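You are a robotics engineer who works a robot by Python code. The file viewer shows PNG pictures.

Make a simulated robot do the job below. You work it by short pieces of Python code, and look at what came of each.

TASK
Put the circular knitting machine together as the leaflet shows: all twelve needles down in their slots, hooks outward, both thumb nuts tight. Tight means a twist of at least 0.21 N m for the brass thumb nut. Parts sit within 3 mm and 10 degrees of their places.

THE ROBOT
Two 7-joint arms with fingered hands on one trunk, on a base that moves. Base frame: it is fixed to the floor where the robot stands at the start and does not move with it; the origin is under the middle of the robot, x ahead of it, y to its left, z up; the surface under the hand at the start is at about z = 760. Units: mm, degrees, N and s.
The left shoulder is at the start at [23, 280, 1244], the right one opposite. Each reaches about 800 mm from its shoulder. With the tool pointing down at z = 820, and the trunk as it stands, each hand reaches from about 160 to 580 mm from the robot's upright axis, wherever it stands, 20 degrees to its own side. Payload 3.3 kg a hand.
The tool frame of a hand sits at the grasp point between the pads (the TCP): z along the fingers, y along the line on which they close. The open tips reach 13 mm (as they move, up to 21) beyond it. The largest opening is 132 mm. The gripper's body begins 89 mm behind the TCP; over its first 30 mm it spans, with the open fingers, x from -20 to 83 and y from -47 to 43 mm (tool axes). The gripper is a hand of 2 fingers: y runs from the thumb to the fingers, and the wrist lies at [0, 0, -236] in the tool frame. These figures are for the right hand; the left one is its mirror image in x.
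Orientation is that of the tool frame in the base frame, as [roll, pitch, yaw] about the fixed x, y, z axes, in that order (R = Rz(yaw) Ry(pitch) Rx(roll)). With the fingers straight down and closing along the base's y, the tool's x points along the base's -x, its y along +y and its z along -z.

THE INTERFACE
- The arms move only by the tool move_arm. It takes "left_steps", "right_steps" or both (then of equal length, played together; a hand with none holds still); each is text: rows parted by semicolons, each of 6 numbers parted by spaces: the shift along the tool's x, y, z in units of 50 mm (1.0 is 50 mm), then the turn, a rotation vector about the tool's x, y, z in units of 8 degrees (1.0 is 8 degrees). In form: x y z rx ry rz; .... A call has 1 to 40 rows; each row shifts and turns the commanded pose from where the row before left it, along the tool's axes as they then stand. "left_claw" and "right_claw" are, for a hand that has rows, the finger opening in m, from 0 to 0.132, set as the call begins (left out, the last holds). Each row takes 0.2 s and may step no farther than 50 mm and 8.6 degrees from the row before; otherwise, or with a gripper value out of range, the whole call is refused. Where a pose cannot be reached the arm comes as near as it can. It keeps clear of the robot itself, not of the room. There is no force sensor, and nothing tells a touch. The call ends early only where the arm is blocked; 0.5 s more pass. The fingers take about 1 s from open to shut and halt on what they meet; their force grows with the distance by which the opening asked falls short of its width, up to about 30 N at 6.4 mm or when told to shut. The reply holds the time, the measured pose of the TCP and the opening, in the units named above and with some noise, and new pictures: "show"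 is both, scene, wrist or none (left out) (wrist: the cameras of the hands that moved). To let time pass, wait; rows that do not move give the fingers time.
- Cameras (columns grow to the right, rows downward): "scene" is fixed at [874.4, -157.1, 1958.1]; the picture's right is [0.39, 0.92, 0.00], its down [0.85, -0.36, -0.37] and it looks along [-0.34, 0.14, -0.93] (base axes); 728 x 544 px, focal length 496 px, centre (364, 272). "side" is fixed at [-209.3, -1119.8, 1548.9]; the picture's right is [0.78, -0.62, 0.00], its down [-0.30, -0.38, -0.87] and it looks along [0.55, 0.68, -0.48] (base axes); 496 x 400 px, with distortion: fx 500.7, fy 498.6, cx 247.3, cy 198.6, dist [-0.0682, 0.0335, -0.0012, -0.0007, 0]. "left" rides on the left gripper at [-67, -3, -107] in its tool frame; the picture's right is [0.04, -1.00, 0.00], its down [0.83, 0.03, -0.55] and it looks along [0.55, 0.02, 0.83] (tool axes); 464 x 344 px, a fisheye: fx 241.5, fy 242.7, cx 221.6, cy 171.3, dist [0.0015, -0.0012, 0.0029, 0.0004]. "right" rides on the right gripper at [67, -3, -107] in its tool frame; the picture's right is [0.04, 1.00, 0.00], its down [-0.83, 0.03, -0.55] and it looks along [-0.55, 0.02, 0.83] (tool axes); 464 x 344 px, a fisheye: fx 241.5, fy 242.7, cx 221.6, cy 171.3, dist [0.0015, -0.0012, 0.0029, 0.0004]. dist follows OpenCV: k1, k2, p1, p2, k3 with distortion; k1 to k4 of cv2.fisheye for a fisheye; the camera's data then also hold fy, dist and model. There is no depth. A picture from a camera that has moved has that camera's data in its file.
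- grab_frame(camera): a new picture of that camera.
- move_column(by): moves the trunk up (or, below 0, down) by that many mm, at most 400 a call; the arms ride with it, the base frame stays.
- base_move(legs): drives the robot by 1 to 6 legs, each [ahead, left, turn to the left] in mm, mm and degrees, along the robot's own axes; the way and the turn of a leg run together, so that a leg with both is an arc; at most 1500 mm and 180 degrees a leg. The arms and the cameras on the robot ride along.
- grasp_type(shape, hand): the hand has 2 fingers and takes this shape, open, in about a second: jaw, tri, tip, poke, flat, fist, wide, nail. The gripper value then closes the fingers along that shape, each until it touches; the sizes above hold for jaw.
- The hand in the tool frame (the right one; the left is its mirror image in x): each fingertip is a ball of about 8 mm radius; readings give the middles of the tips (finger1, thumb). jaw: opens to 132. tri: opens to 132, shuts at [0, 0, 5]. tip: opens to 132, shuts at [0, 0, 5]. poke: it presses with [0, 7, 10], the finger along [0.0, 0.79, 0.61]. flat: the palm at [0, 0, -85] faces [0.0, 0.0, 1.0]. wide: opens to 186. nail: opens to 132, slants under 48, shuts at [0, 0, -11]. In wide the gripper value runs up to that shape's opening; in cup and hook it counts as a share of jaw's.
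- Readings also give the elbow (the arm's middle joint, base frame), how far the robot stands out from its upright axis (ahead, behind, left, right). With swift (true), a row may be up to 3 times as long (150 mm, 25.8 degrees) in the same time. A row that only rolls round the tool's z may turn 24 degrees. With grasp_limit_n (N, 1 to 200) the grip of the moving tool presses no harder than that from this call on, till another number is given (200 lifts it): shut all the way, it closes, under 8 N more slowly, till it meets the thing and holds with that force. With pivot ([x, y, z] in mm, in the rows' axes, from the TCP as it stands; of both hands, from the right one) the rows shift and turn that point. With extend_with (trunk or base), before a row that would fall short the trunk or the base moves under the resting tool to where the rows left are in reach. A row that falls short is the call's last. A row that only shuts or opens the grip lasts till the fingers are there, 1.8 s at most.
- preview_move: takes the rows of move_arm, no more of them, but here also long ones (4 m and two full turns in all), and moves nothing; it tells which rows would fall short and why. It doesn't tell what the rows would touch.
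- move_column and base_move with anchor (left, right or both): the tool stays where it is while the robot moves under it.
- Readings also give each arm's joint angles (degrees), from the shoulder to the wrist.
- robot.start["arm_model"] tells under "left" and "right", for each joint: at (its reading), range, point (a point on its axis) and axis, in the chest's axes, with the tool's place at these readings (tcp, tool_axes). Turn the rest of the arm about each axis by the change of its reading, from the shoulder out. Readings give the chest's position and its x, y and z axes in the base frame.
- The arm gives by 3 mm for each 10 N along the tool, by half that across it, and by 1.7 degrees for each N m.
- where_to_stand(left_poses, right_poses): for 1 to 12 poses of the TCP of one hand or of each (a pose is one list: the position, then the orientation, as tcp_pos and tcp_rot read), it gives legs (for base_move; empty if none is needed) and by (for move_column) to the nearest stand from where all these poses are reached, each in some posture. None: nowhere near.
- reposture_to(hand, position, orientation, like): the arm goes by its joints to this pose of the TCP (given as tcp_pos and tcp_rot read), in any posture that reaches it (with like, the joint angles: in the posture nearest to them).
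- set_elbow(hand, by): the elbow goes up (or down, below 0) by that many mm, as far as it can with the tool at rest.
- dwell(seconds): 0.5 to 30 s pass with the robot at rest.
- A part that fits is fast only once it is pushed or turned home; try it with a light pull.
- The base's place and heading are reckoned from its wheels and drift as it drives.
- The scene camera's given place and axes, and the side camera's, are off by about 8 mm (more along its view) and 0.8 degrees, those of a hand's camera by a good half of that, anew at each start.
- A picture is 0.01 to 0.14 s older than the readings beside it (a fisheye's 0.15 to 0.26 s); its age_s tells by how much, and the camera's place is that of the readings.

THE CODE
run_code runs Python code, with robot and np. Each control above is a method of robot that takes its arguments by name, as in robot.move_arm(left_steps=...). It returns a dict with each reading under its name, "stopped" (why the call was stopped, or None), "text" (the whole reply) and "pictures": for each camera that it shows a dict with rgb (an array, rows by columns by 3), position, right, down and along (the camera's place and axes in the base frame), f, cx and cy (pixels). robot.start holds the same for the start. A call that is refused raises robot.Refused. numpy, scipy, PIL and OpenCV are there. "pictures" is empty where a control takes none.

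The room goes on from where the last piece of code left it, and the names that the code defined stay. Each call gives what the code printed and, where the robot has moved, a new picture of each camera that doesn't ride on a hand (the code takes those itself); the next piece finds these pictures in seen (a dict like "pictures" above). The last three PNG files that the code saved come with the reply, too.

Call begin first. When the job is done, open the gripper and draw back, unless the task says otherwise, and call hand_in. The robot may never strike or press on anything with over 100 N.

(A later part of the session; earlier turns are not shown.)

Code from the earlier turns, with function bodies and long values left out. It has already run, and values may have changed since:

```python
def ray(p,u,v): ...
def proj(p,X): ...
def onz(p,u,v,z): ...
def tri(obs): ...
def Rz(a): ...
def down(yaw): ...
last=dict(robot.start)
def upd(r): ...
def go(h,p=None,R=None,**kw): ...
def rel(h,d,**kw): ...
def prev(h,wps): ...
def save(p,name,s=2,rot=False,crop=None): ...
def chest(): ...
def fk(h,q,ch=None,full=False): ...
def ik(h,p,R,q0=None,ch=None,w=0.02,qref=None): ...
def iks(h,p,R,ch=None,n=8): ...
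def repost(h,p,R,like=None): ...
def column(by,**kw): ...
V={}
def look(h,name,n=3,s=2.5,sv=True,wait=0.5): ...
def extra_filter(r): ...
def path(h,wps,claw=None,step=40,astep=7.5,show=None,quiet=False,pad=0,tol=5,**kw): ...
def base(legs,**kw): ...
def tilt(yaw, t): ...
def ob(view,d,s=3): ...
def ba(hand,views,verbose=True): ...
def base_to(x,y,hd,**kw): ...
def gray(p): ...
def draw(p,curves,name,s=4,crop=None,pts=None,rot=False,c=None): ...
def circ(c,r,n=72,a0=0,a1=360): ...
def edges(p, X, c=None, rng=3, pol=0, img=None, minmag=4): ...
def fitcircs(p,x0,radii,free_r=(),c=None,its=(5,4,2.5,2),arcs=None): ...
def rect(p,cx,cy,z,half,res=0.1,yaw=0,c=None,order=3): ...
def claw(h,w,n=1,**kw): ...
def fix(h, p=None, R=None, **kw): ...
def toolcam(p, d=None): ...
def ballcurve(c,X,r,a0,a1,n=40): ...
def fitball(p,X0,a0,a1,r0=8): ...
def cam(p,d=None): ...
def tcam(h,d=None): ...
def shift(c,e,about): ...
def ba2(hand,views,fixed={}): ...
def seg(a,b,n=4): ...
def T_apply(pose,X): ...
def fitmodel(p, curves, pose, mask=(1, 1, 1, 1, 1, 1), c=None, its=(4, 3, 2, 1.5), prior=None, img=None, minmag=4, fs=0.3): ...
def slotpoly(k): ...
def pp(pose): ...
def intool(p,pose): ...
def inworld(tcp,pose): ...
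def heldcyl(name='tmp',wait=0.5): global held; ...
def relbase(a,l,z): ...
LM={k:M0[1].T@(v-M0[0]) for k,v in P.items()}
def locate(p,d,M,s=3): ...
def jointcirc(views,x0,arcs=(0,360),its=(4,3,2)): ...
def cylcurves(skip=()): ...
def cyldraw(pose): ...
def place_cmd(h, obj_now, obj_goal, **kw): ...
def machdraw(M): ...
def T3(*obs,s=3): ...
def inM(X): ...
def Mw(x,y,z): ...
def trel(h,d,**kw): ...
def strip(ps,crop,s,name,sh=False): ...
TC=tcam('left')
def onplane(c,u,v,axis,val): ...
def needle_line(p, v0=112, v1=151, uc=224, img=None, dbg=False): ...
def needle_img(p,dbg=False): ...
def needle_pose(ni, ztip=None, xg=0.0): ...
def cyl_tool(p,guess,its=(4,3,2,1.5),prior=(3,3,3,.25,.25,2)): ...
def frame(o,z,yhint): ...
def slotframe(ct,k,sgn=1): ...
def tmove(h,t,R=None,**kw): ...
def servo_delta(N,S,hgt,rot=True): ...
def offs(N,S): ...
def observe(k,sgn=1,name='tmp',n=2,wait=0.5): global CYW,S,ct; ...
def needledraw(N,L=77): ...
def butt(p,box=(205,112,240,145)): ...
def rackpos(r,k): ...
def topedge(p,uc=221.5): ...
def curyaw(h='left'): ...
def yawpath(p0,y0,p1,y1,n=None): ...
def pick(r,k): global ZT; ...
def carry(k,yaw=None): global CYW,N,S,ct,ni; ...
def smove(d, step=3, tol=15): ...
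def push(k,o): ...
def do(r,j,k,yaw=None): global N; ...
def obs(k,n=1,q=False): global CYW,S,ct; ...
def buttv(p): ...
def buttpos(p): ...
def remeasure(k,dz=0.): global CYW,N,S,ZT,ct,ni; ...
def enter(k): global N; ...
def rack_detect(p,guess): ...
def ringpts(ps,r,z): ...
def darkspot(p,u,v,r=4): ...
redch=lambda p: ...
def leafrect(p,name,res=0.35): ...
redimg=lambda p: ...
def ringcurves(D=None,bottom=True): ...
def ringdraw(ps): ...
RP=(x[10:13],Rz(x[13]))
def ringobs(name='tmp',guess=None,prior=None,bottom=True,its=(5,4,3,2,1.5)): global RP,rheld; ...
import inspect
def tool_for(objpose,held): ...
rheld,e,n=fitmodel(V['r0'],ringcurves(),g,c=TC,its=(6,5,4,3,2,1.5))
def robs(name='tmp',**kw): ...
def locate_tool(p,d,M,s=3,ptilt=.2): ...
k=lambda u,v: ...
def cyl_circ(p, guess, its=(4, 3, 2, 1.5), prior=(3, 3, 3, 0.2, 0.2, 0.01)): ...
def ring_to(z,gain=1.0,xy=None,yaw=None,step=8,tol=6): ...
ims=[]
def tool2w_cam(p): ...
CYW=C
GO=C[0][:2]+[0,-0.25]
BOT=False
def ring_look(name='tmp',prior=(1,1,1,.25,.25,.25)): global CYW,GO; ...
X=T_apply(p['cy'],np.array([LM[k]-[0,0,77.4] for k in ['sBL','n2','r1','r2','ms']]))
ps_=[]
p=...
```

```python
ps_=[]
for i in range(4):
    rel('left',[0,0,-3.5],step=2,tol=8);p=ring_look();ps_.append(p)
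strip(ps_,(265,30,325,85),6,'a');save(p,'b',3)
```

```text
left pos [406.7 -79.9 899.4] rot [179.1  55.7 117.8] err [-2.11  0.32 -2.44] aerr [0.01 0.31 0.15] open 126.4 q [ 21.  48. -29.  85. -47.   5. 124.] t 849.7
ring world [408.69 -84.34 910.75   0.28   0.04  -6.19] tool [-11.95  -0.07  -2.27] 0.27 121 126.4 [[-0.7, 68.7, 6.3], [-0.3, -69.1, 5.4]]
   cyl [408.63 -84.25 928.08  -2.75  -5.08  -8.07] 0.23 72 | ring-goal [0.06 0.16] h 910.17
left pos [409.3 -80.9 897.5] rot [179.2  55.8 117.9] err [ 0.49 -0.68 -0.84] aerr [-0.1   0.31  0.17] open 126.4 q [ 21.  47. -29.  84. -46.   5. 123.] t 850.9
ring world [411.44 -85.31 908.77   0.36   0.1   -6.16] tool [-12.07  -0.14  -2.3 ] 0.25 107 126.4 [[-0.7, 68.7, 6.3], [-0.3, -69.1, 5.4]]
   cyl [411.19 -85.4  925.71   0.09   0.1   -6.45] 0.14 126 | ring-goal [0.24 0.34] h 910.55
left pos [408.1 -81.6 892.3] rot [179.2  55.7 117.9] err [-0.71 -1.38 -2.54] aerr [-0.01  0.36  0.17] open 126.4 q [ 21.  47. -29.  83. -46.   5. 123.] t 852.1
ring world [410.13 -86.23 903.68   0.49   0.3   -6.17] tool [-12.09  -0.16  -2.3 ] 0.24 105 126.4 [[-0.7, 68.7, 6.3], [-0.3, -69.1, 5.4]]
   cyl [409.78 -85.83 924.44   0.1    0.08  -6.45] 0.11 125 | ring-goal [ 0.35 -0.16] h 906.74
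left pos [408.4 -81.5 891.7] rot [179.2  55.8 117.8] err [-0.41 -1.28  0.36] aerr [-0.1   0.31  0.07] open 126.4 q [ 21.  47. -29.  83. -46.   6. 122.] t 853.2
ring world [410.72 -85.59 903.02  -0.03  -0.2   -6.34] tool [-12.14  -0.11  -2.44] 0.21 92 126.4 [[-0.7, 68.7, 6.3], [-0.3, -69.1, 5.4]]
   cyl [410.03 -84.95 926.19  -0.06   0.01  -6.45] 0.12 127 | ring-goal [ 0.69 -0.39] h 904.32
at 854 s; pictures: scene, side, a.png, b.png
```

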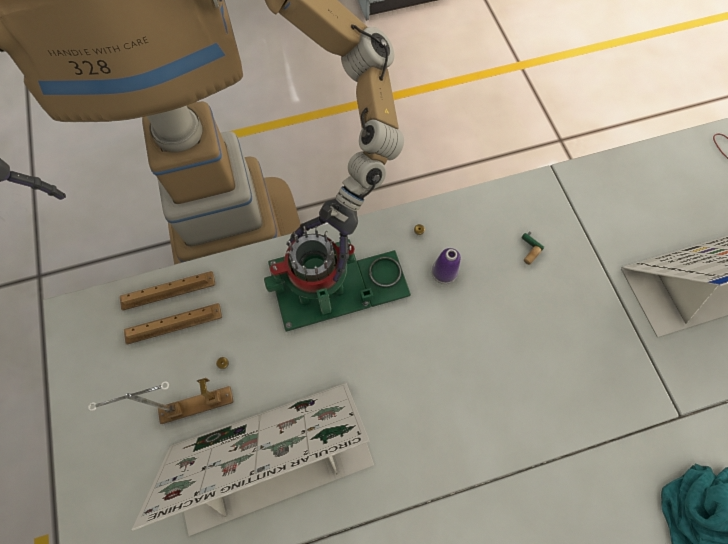

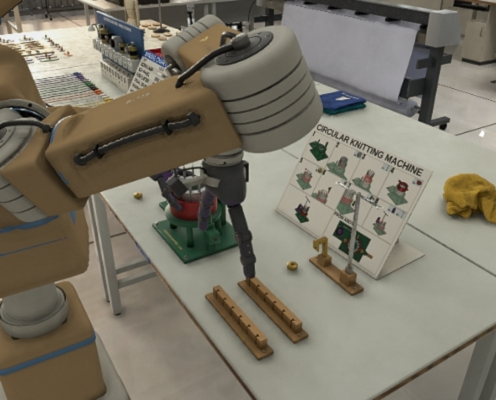

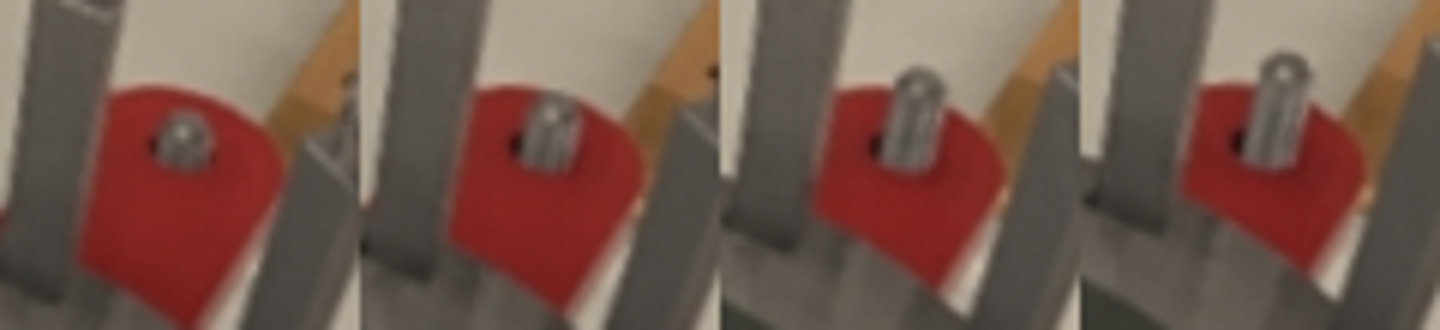

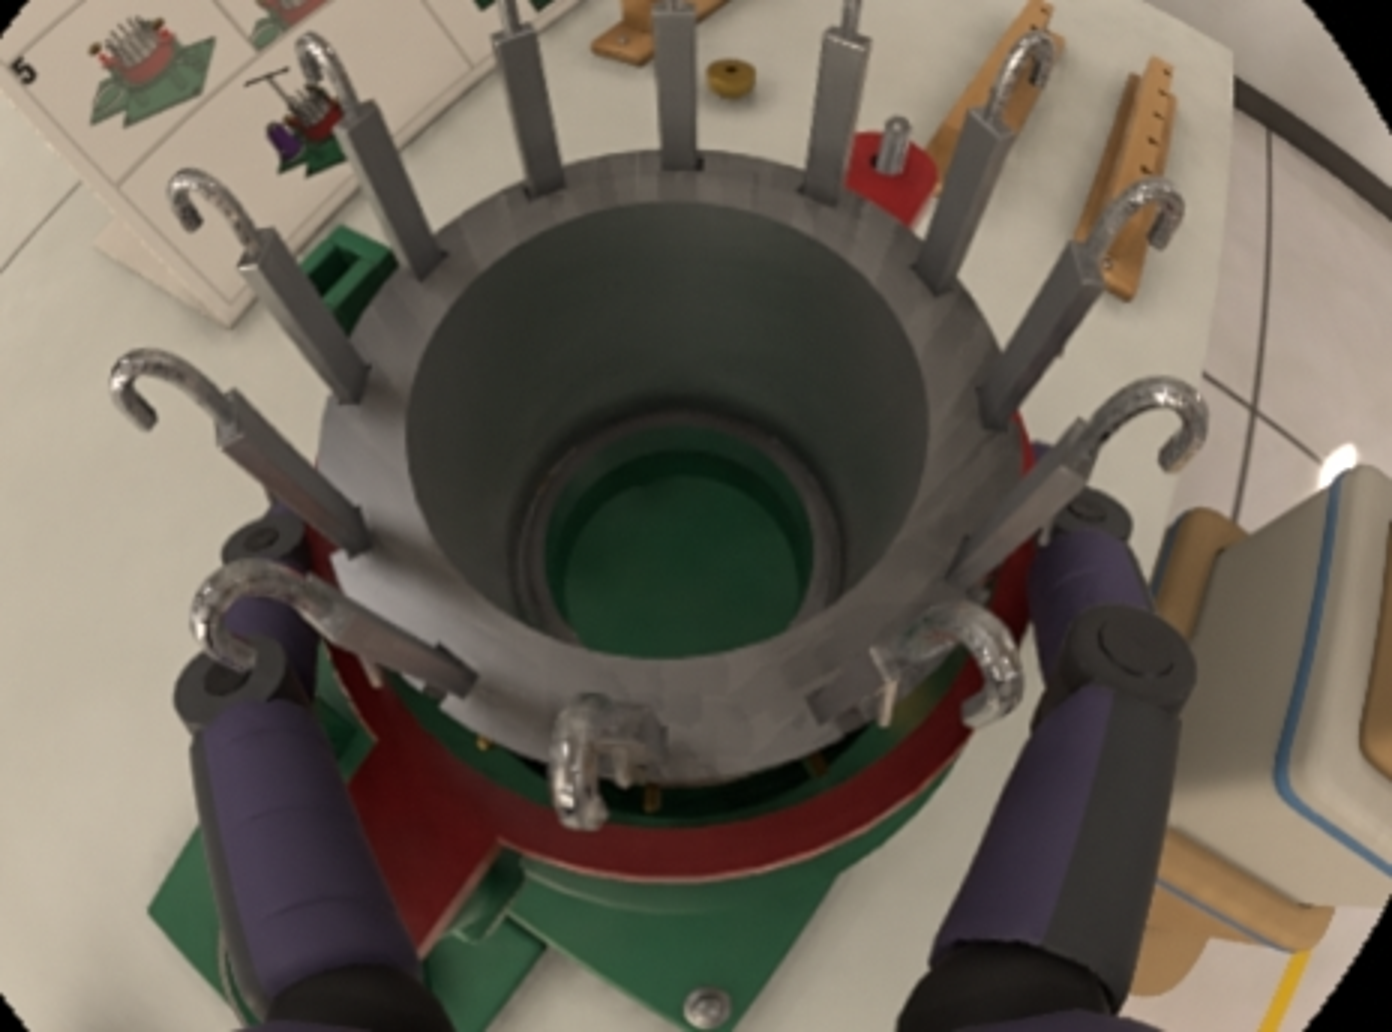

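```python
ps_=[]
for i in range(2):
    rel('left',[0,0,-2.5],step=1.5,tol=10);p=ring_look();ps_.append(p)
strip(ps_,(265,30,325,85),8,'a')
```

```text
left pos [408.8 -81.2 891.4] rot [179.3  55.8 117.8] err [-0.01 -0.98  2.56] aerr [-0.13  0.36 -0.01] open 126.2 q [ 21.  46. -29.  82. -46.   6. 122.] t 854.1
ring world [410.73 -85.57 903.01   0.05  -0.14  -6.42] tool [-12.28  -0.3   -2.59] 0.18 87 126.2 [[-0.7, 68.7, 6.3], [-0.2, -70.4, 4.5]]
   cyl [410.03 -84.98 926.18  -0.     0.06  -6.45] 0.13 129 | ring-goal [ 0.7  -0.34] h 904.33
left pos [409.8 -81.7 891.1] rot [179.   56.1 117.6] err [ 0.99 -1.48  4.76] aerr [-0.32  0.07  0.04] open 125.9 q [ 21.  46. -30.  82. -46.   6. 122.] t 855.4
ring world [411.59 -86.05 902.88  -0.08  -0.29  -6.48] tool [-12.39  -0.39  -2.69] 0.21 101 125.9 [[-0.7, 68.7, 6.3], [-0.2, -70.4, 4.5]]
   cyl [410.86 -85.42 926.19  -0.07  -0.03  -6.45] 0.13 134 | ring-goal [ 0.73 -0.39] h 904.19
at 856 s; pictures: scene, side, a.png
```

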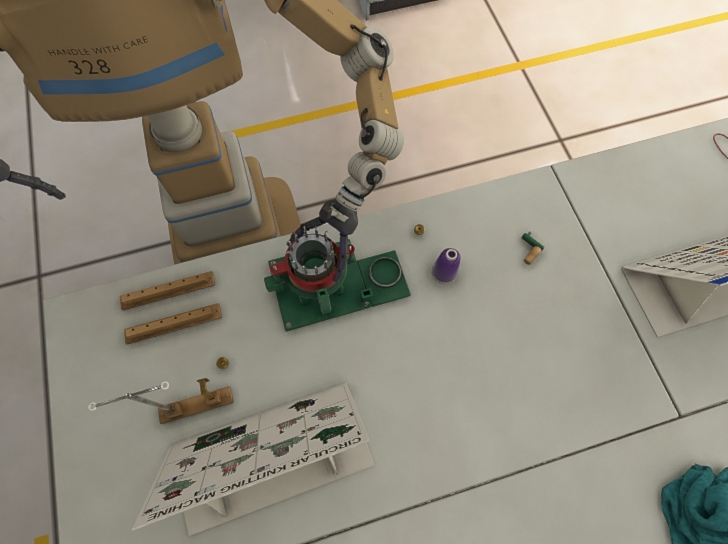

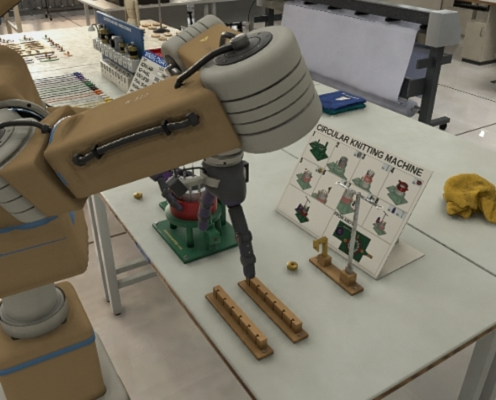

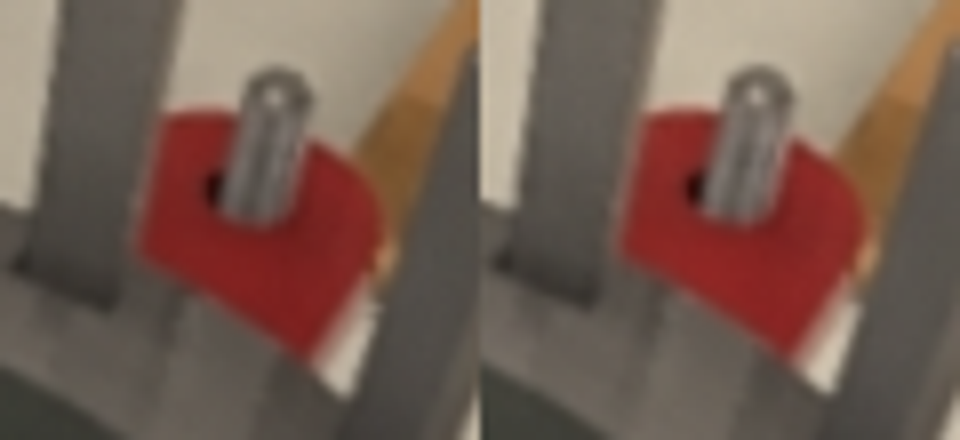

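```python
rel('left',[0,0,5.5],step=3,tol=10)
claw('left',140,3)
p=look('left','tmp',sv=False);save(p,'a',2)
rel('left',[0,0,15],step=5)
rel('left',[0,0,105],step=15)
p=look('left','r8',sv=False);save(p,'b',3)
```

```text
left pos [408.5 -80.6 891.8] rot [179.1  55.5 117.8] err [-0.31 -0.38 -0.04] aerr [0.19 0.4  0.15] open 125.9 q [ 21.  47. -29.  83. -46.   5. 122.] t 856.6
open 139.3 [[0.3, 78.0, 3.4], [0.5, -78.4, 1.8]]  
left pos [407.1 -82.  907.3] rot [178.5  55.7 117.4] err [-1.71 -1.78  0.46] aerr [0.17 0.01 0.25] open 139.3 q [ 21.  48. -28.  86. -47.   4. 125.] t 859.7
left pos [ 407.7  -80.7 1011.6] rot [178.5  55.6 117.4] err [-1.11 -0.48 -0.24] aerr [0.26 0.05 0.25] open 139.3 q [ 27.  56. -23. 102. -56.   2. 143.] t 861.5
at 862 s; pictures: scene, side, a.png, b.png
```

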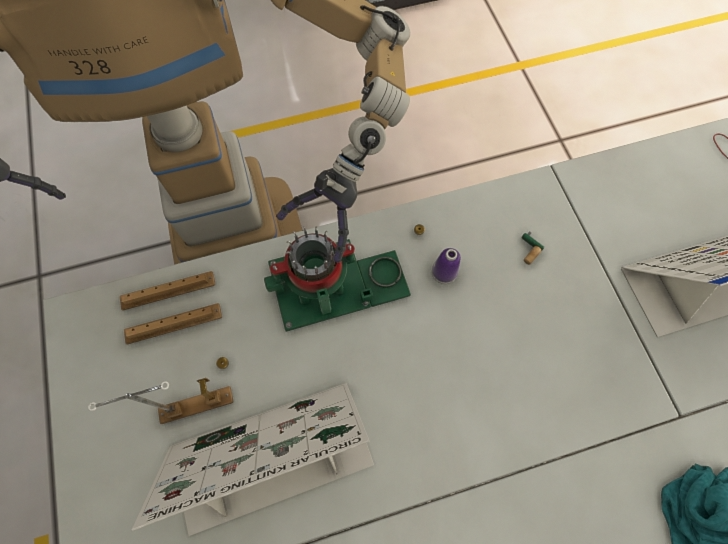

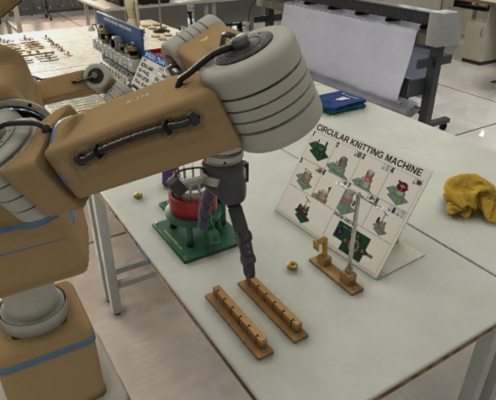

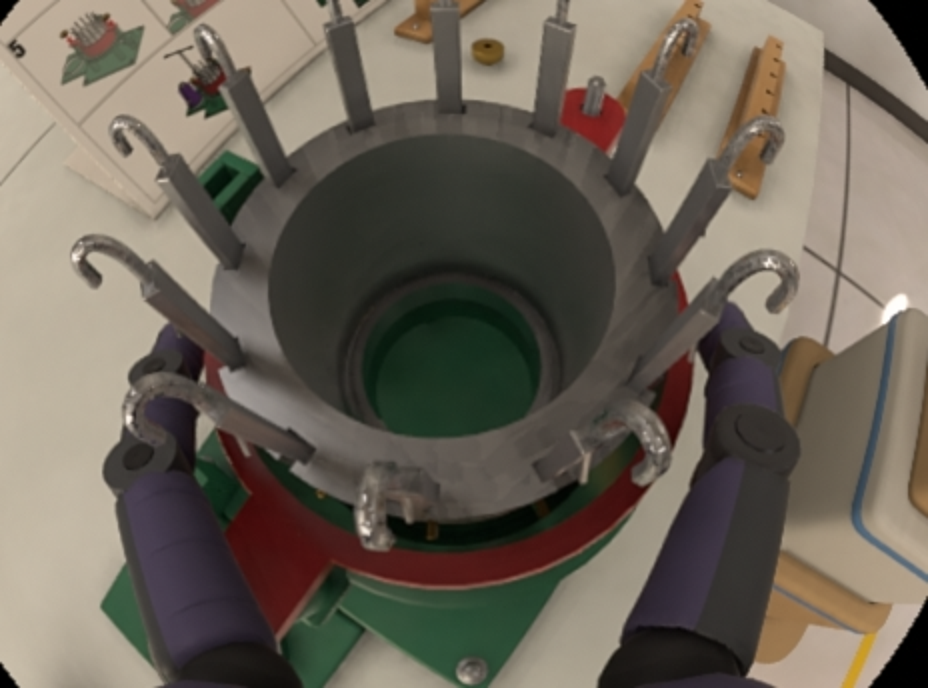

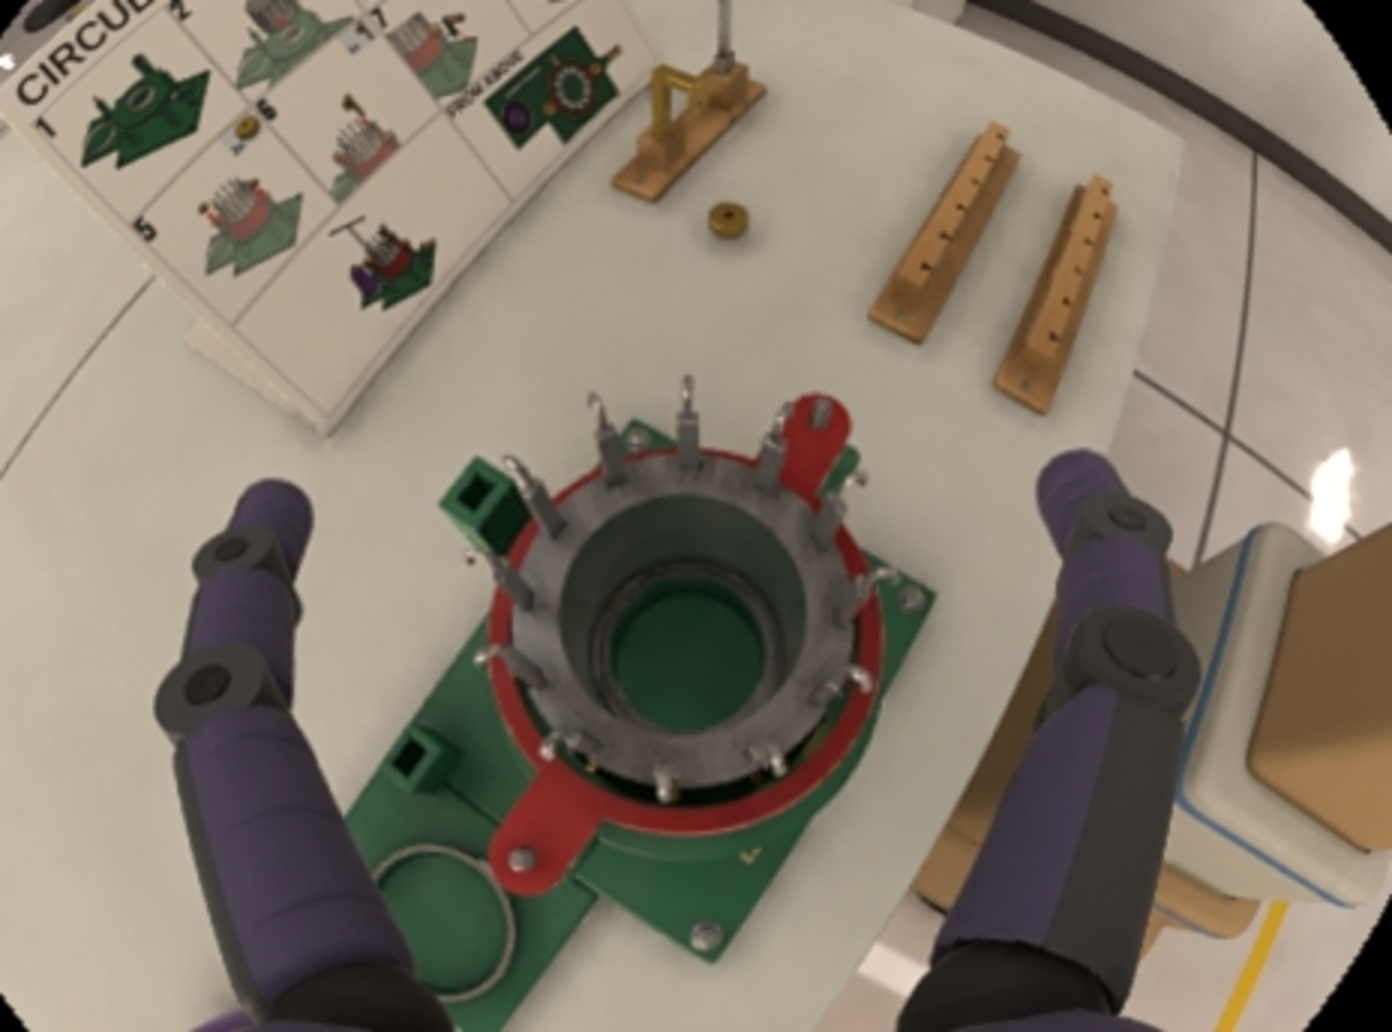

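```python
p=V['r8']
ps2,e,n=cyl_circ(p,(np.array([410,-85.3,927.]),Rz(-6.3)));print(pp(inworld(p['tcp'],ps2)),e,n)
M=(np.array([410.0,-85.5,849.6]),Rz(-6.3));CYW=(np.array([410.0,-85.3,927.]),Rz(-6.3))
rel('left',[0,0,25])
r=upd(robot.grasp_type(shape='jaw',hand='left'));print(r['left_opening'],r['left_fingertips'])
n1=T_apply(M,LM['n1'][None])[0];print(n1)
wps=[(np.array([400,120,1020]),down(83.7)),(n1+[0,0,70],down(83.7))]
prev('left',wps)
```

```text
[409.9  -84.98 928.74  -0.04  -0.06  -6.3 ] 0.11196163517271916 129
left pos [ 407.7  -81.3 1035. ] rot [178.7  55.6 117.4] err [-1.11 -1.08 -1.84] aerr [0.2  0.15 0.09] open 139.3 q [ 29.  57. -22. 105. -58.   2. 147.] t 862.7
131.8 [[0.7, 74.9, 5.0], [0.1, -75.1, 4.6]]
[385.99 212.77 775.7 ]
every row is in reach
left fingertips at the last pose, as now bent (base frame): [[461.0, 203.0, 840.0], [311.0, 220.0, 840.0]]
at 864 s; pictures: scene, side
```

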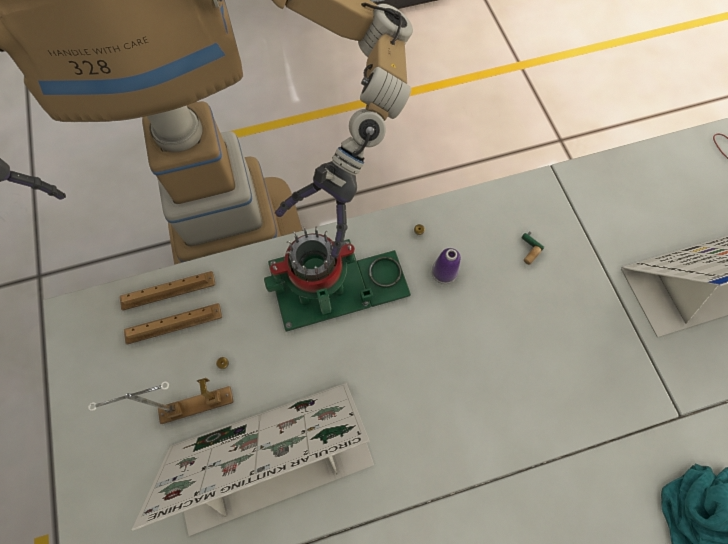

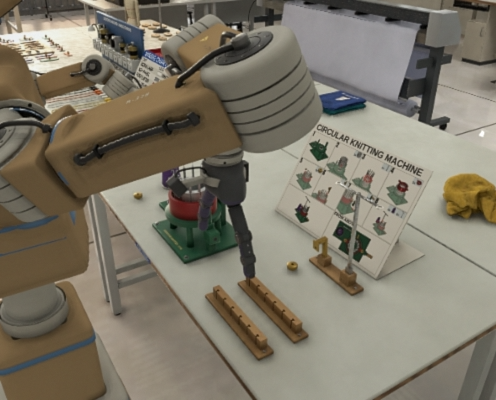

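```python
path('left',[(np.array([400,130,1035]),down(83.7))],claw=45)
go('left',n1+[0,0,60],down(83.7),step=30)
p=look('left','n1a',s=2.5)
go('left',n1+[0,-35,28],down(83.7),step=15)
p=look('left','n1b',s=2.5)
```

```text
left pos [ 400.8  128.6 1035.4] rot [179.9   0.   83.8] err [ 0.8 -1.4  0.4] aerr [-0.01 -0.1   0.1 ] open 44.1 q [ 108.   49. -113.   71.  -85.   14.  111.] t 865.8
left pos [386.  211.7 835.2] rot [179.9   0.   83.8] err [ 0.01 -1.07 -0.5 ] aerr [-0.01 -0.1   0.1 ] open 44.2 q [  78.   46. -122.   45.  -53.   21.   99.] t 868.0
left pos [386.4 177.  801.7] rot [180.   -0.1  83.8] err [ 0.41 -0.77 -2.  ] aerr [ 0.1  -0.01  0.1 ] open 44.2 q [  73.   42. -119.   45.  -50.   17.  103.] t 869.7
at 870 s; pictures: scene, side, n1a.png, n1b.png
```

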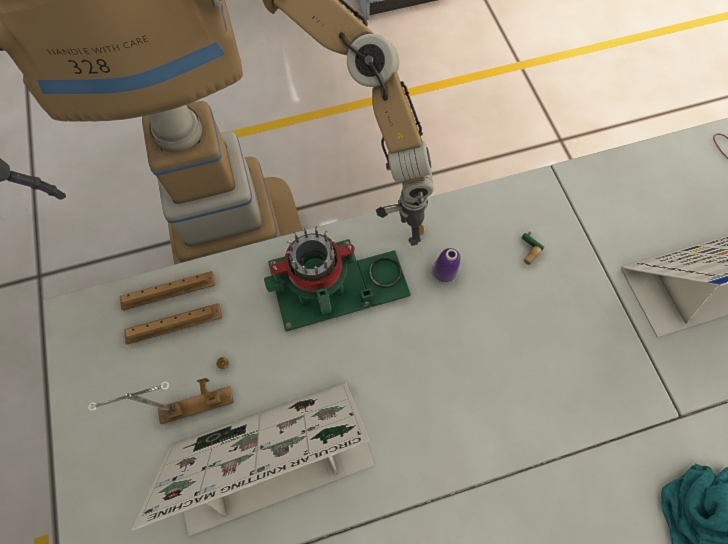

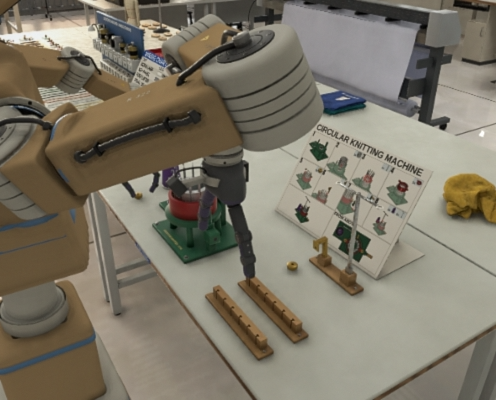

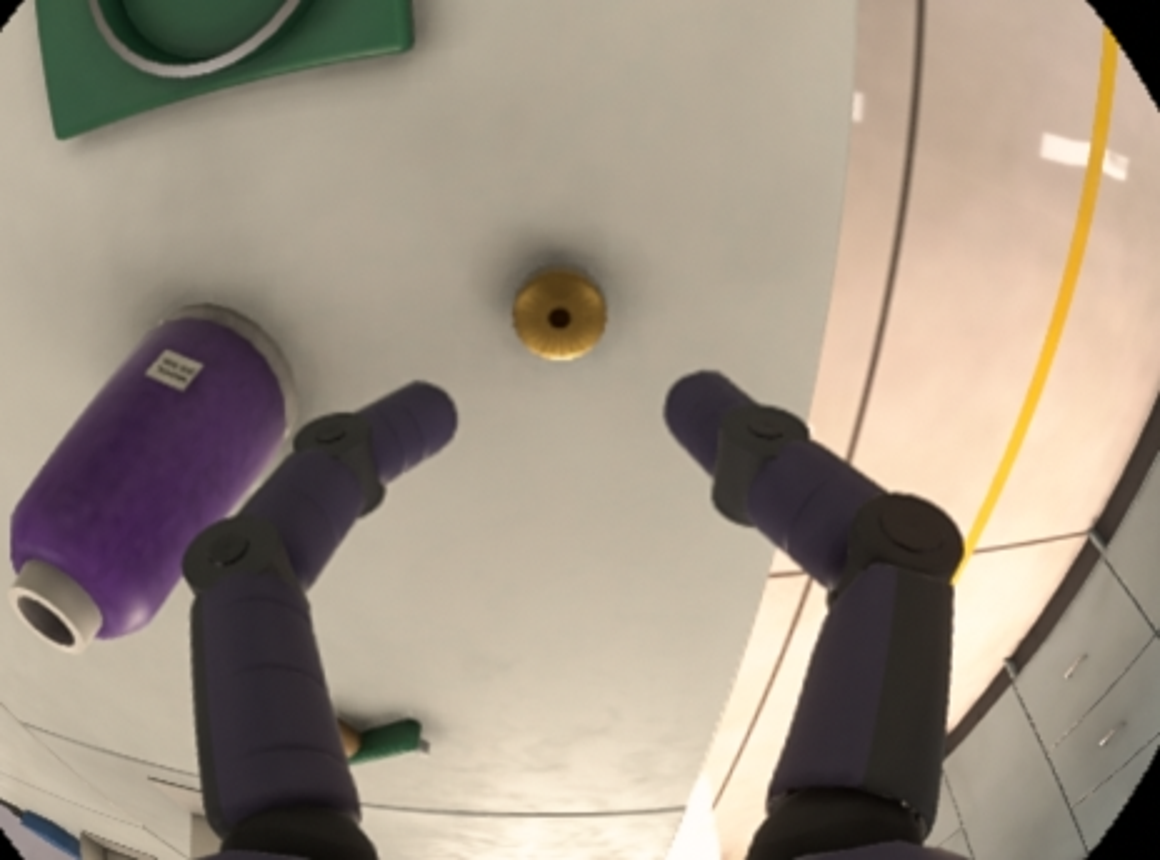

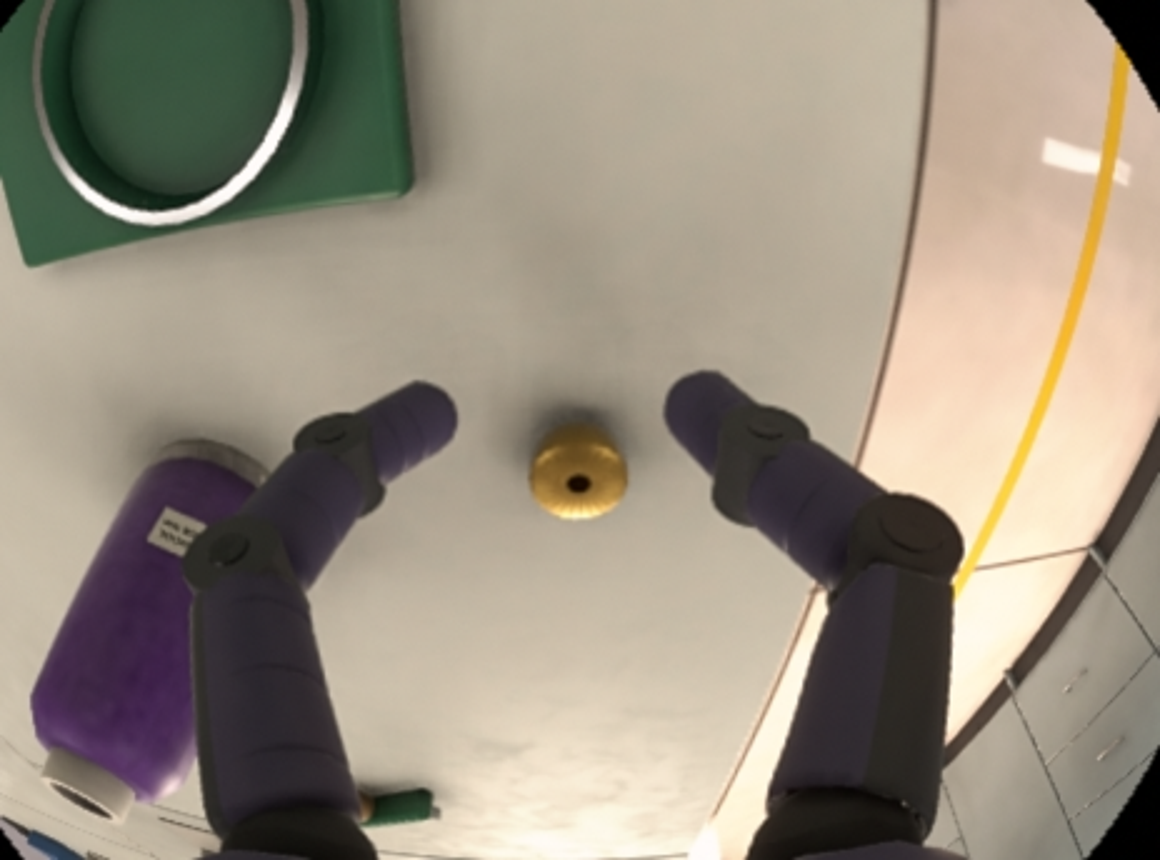

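```python
save(V['n1b'],'a',12,crop=(200,160,260,215))
go('left',n1+[0,0,130],step=30)
for yw in (-96.3,):
    for t in (0,25):
        print(t,ik('left',n1+[0,0,20],tilt(yw,t),q0=[73,42,-119,45,-50,17,-80]))
for yw in (-96.3-38,-96.3,-96.3+38):
    print(ik('left',T_apply(M,LM['stL'][None])[0],down(yw),q0=[73,42,-119,45,-50,17,-80]))
```

```text
left pos [386.3 210.8 904.9] rot [179.9  -0.1  83.8] err [ 0.31 -1.97 -0.8 ] aerr [ 0.09 -0.11  0.1 ] open 44.2 q [  90.   53. -121.   57.  -63.   16.   99.] t 871.6
0 (array([  68.11,   35.7 , -126.76,   25.12,  -46.02,   31.98,  -80.55]), np.float64(0.009781785123385497))
25 (array([  57.74,   40.  , -140.04,   11.58,   -0.03,   65.61,  -49.16]), np.float64(25.373967328701074))
(array([  91.33,   29.05, -118.17,   64.93,  -64.98,   12.06,  -89.16]), np.float64(0.0015564939733694796))
(array([  91.09,   29.14, -117.6 ,   64.78,  -65.36,   11.76,  -51.46]), np.float64(0.0015348326208353194))
(array([  91.08,   29.16, -117.56,   64.79,  -65.39,   11.73,  -13.47]), np.float64(0.0015330871271048963))
at 872 s; pictures: scene, side, a.png
```

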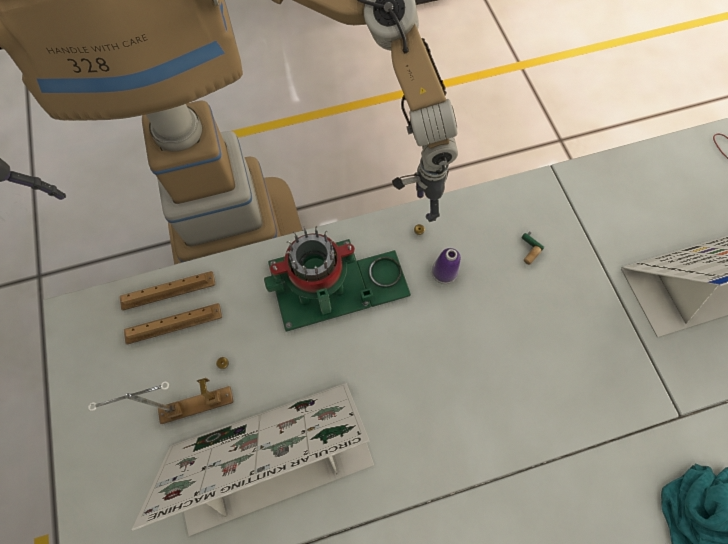

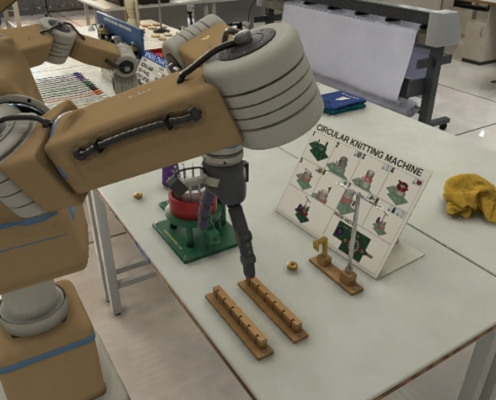

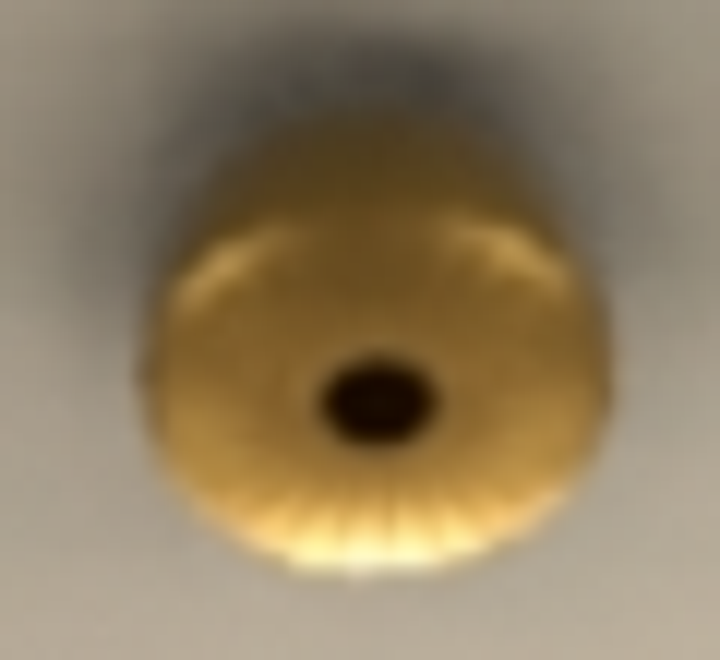

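```python
wps=[(n1+[0,-10,70],tilt(83.7,35)),(n1+[0,-15,22],tilt(83.7,35))]
r=prev('left',wps)
path('left',wps,step=20)
p=look('left','n1c',s=2.5)
u,v=proj(cam(p),n1[None])[0].astype(int)
save(p,'a',12,crop=(u-35,v-35,u+35,v+25))
```

```text
every row is in reach
left fingertips at the last pose, as now bent (base frame): [[416.0, 196.0, 793.0], [355.0, 203.0, 793.0]]
left pos [387.1 196.7 796.4] rot [-179.9  -34.9   83.6] err [ 1.11 -1.07 -1.3 ] aerr [-0.09  0.09 -0.04] open 44.2 q [  69.   26. -125.   45.  -62.  -16.  122.] t 874.3
at 875 s; pictures: scene, side, n1c.png, a.png
```

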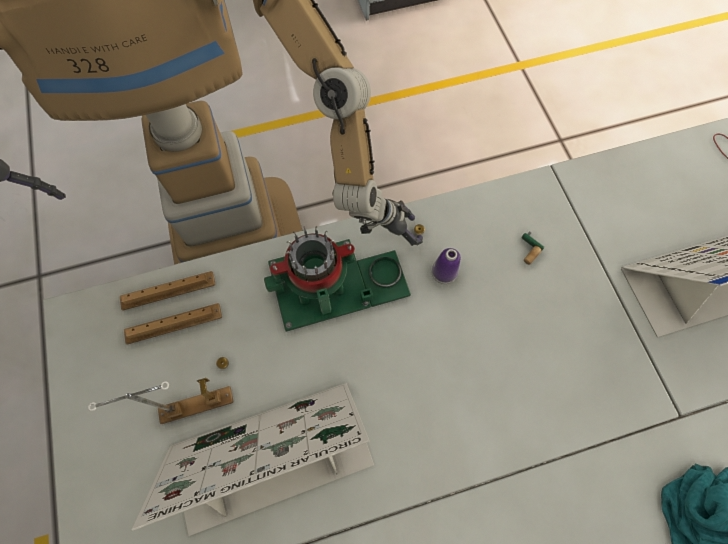

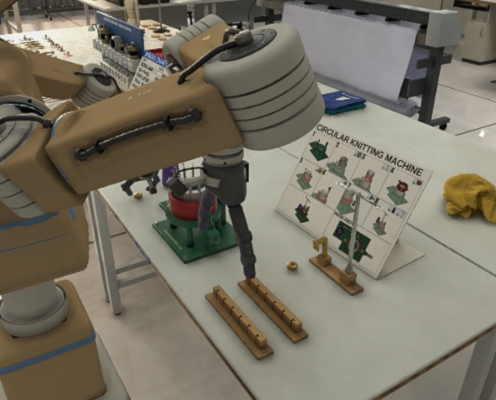

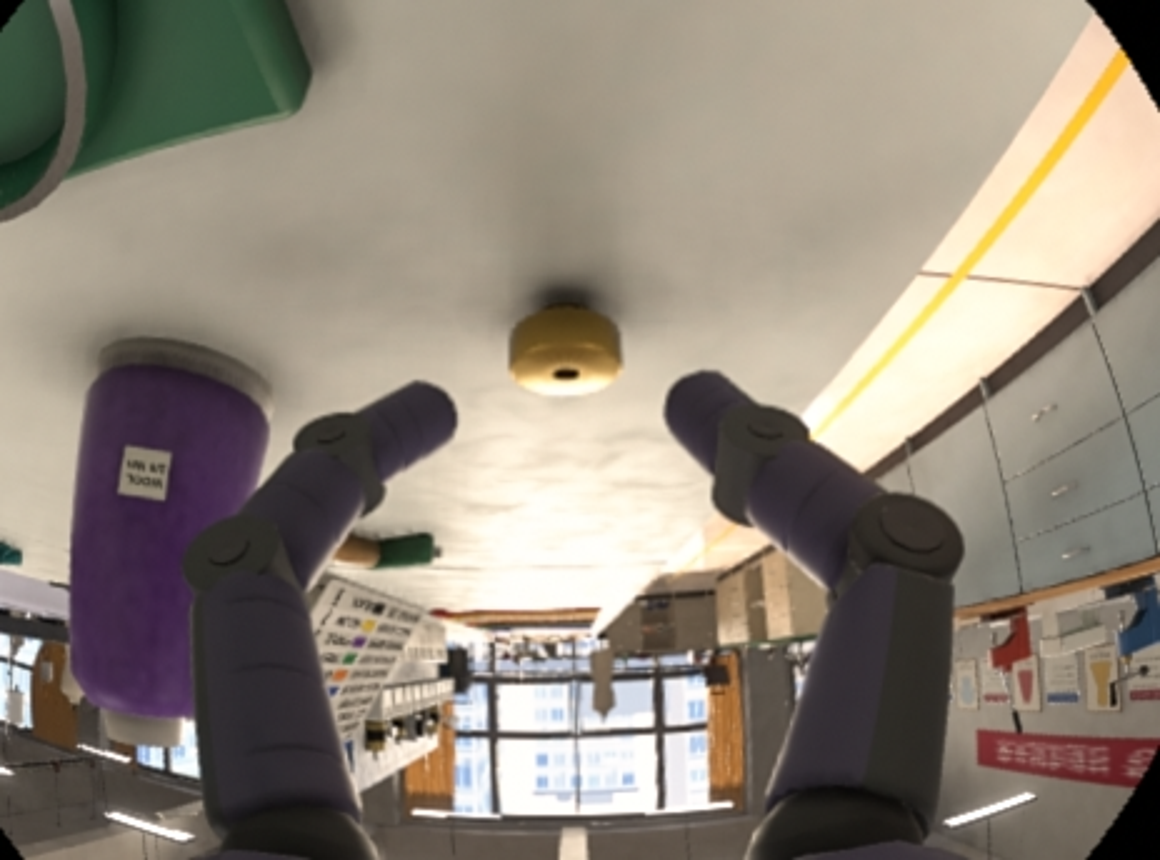

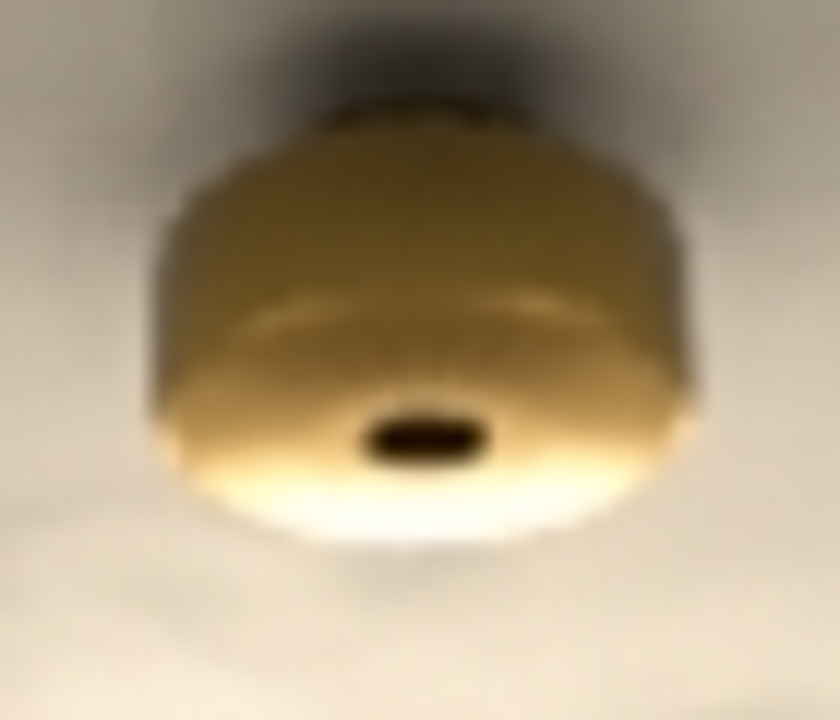

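```python
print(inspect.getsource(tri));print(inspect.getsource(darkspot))
def holepx(p,uv,r=6):
    u,v=np.round(uv).astype(int);g=p['rgb'].astype(float)[v-r:v+r+1,u-r:u+r+1,:2].mean(2)
    bg=np.percentile(g,70);w=np.clip((bg+g.min())/2-g,0,None)
    yy,xx=np.mgrid[-r:r+1,-r:r+1];return np.array([u+(w*xx).sum()/w.sum(),v+(w*yy).sum()/w.sum()])
obs=[('n1a',(559/2.5,318/2.5)),('n1b',(578/2.5,483/2.5)),('n1c',(566/2.5,374/2.5))]
A=np.zeros((3,3));b=np.zeros(3);rs=[]
for k,uv in obs:
    h=holepx(V[k],uv);c=tool2w_cam(V[k]);d=ray(c,*h);d=d/np.linalg.norm(d);P=np.eye(3)-np.outer(d,d);A+=P;b+=P@c['position'];rs.append((P,c['position']));print(h)
N1=np.linalg.solve(A,b);print(N1,[np.linalg.norm(P@(N1-o)).round(2) for P,o in rs])
ND=dict(R=13.5,T=10.5,H=16,RB=6.5)
def nutdraw(ps): return [(T_apply(ps,circ([0,0,z],r)),c) for z,r,c in [(-0.8,ND['R'],(0,255,0)),(0,3,(255,0,0)),(-ND['T'],ND['R'],(0,160,255)),(-ND['H'],ND['RB'],(255,0,255))]]
ims=[]
for k,uv in obs:
    p=V[k];c=tool2w_cam(p);h=holepx(p,uv);X=onz(c,*h,N1[2]);u,v=h.astype(int)
    ims.append(draw(p,nutdraw((X,np.eye(3))),None,s=8,crop=(u-30,v-40,u+30,v+25),c=c))
save(np.hstack(ims),'a',1)
```

```text
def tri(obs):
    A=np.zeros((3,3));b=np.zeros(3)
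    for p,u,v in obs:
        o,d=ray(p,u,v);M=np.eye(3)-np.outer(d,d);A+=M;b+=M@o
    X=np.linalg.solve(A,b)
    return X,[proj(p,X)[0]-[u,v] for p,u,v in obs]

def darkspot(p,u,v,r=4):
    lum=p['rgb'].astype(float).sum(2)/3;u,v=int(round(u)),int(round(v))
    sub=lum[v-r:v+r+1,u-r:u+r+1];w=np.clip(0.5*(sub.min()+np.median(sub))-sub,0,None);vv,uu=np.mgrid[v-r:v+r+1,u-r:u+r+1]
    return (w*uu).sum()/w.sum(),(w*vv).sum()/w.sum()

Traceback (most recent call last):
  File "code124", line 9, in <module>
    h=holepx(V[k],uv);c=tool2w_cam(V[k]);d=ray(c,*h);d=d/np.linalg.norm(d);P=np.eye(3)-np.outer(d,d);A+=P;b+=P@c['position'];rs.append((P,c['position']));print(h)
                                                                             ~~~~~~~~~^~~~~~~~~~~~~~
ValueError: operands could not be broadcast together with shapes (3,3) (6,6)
at 875 s; pictures: none, as the robot has not moved
```

```python
N1,res=tri([(tool2w_cam(V[k]),*holepx(V[k],uv)) for k,uv in obs]);print(N1,np.round(res,2))
ND=dict(R=13.5,T=10.5,H=16,RB=6.5)
def nutdraw(ps): return [(T_apply(ps,circ([0,0,z],r)),c) for z,r,c in [(-0.8,ND['R'],(0,255,0)),(0,3,(255,0,0)),(-ND['T'],ND['R'],(0,160,255)),(-ND['H'],ND['RB'],(255,0,255))]]
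ims=[]
for k,uv in obs:
    p=V[k];c=tool2w_cam(p);h=holepx(p,uv);X=onz(c,*h,N1[2]);u,v=h.astype(int)
    ims.append(draw(p,nutdraw((X,np.eye(3))),None,s=8,crop=(u-30,v-40,u+30,v+25),c=c))
save(np.hstack(ims),'a',1)
```

```text
[386.18 212.92 775.56] [[-0.67  0.36]
 [-0.34 -0.56]
 [ 1.19  0.23]]
at 875 s; pictures: a.png
```

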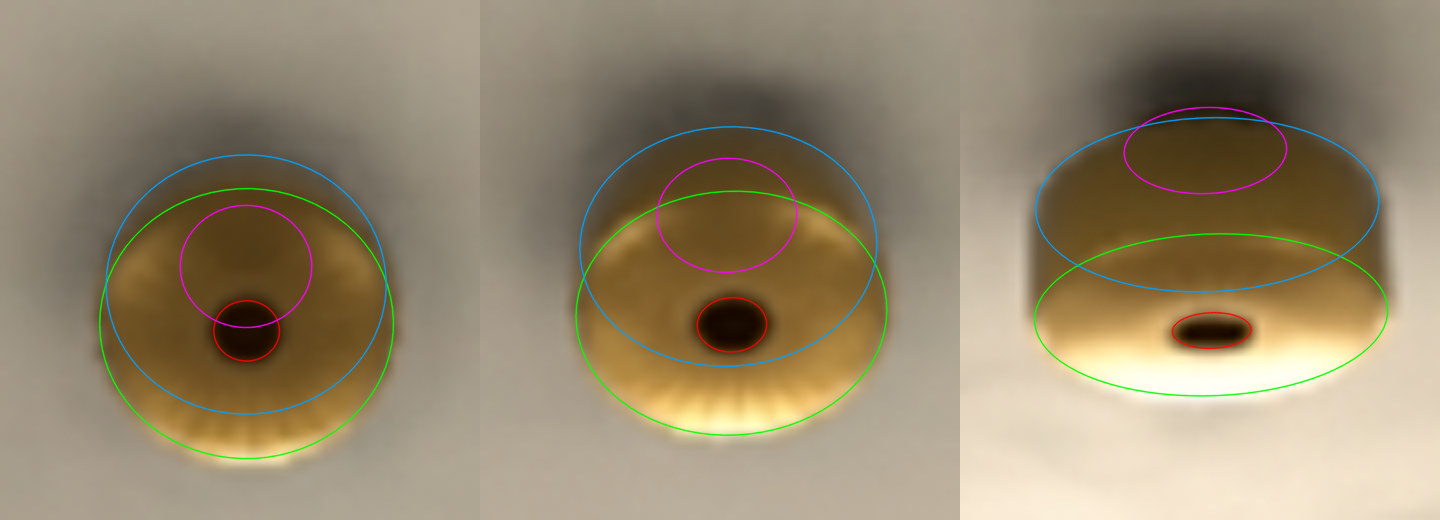

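```python
ND=dict(R=14,T=10.5,H=16,RB=7)
path('left',[(n1+[0,-10,70],tilt(83.7,35)),(n1+[0,0,130],down(83.7))],step=30,quiet=True)
path('left',yawpath(n1+[0,0,130],83.7,n1+[0,0,130],-96.3))
go('left',N1+[0,0,35],down(-96.3),step=25)
def nutloc(z,name='tmp',guess=None):
    p=look('left',name,sv=False,n=2);c=tool2w_cam(p)
    h=holepx(p,proj(c,(N1 if guess is None else guess)[None])[0]);h=holepx(p,h)
    X=onz(c,*h,z);pm,Rm=p['tcp'];t=Rm.T@(X-pm);print('nut',X,'tool',t,last['left_fingertips']);return p,X,t
p,X,t=nutloc(N1[2]);draw(p,nutdraw((X,np.eye(3))),'a',s=3,c=tool2w_cam(p))
```

```text
left pos [385.2 211.3 905.4] rot [-179.7   -0.2  -96.5] err [-0.79 -1.47 -0.3 ] aerr [-0.23 -0.28 -0.2 ] open 44.2 q [  94.   52. -128.   60.  -60.   19.  -78.] t 882.8
left pos [384.9 212.3 808.7] rot [180.   -0.3 -96.5] err [-1.28 -0.62 -1.86] aerr [-0.3   0.03 -0.2 ] open 44.2 q [  76.   43. -128.   41.  -46.   26.  -77.] t 884.0
nut [386.03 213.95 775.56] tool [-1.81 -0.59 33.53] [[0.5, 30.1, 4.6], [0.3, -31.7, 4.7]]
at 884 s; pictures: scene, side, a.png
```

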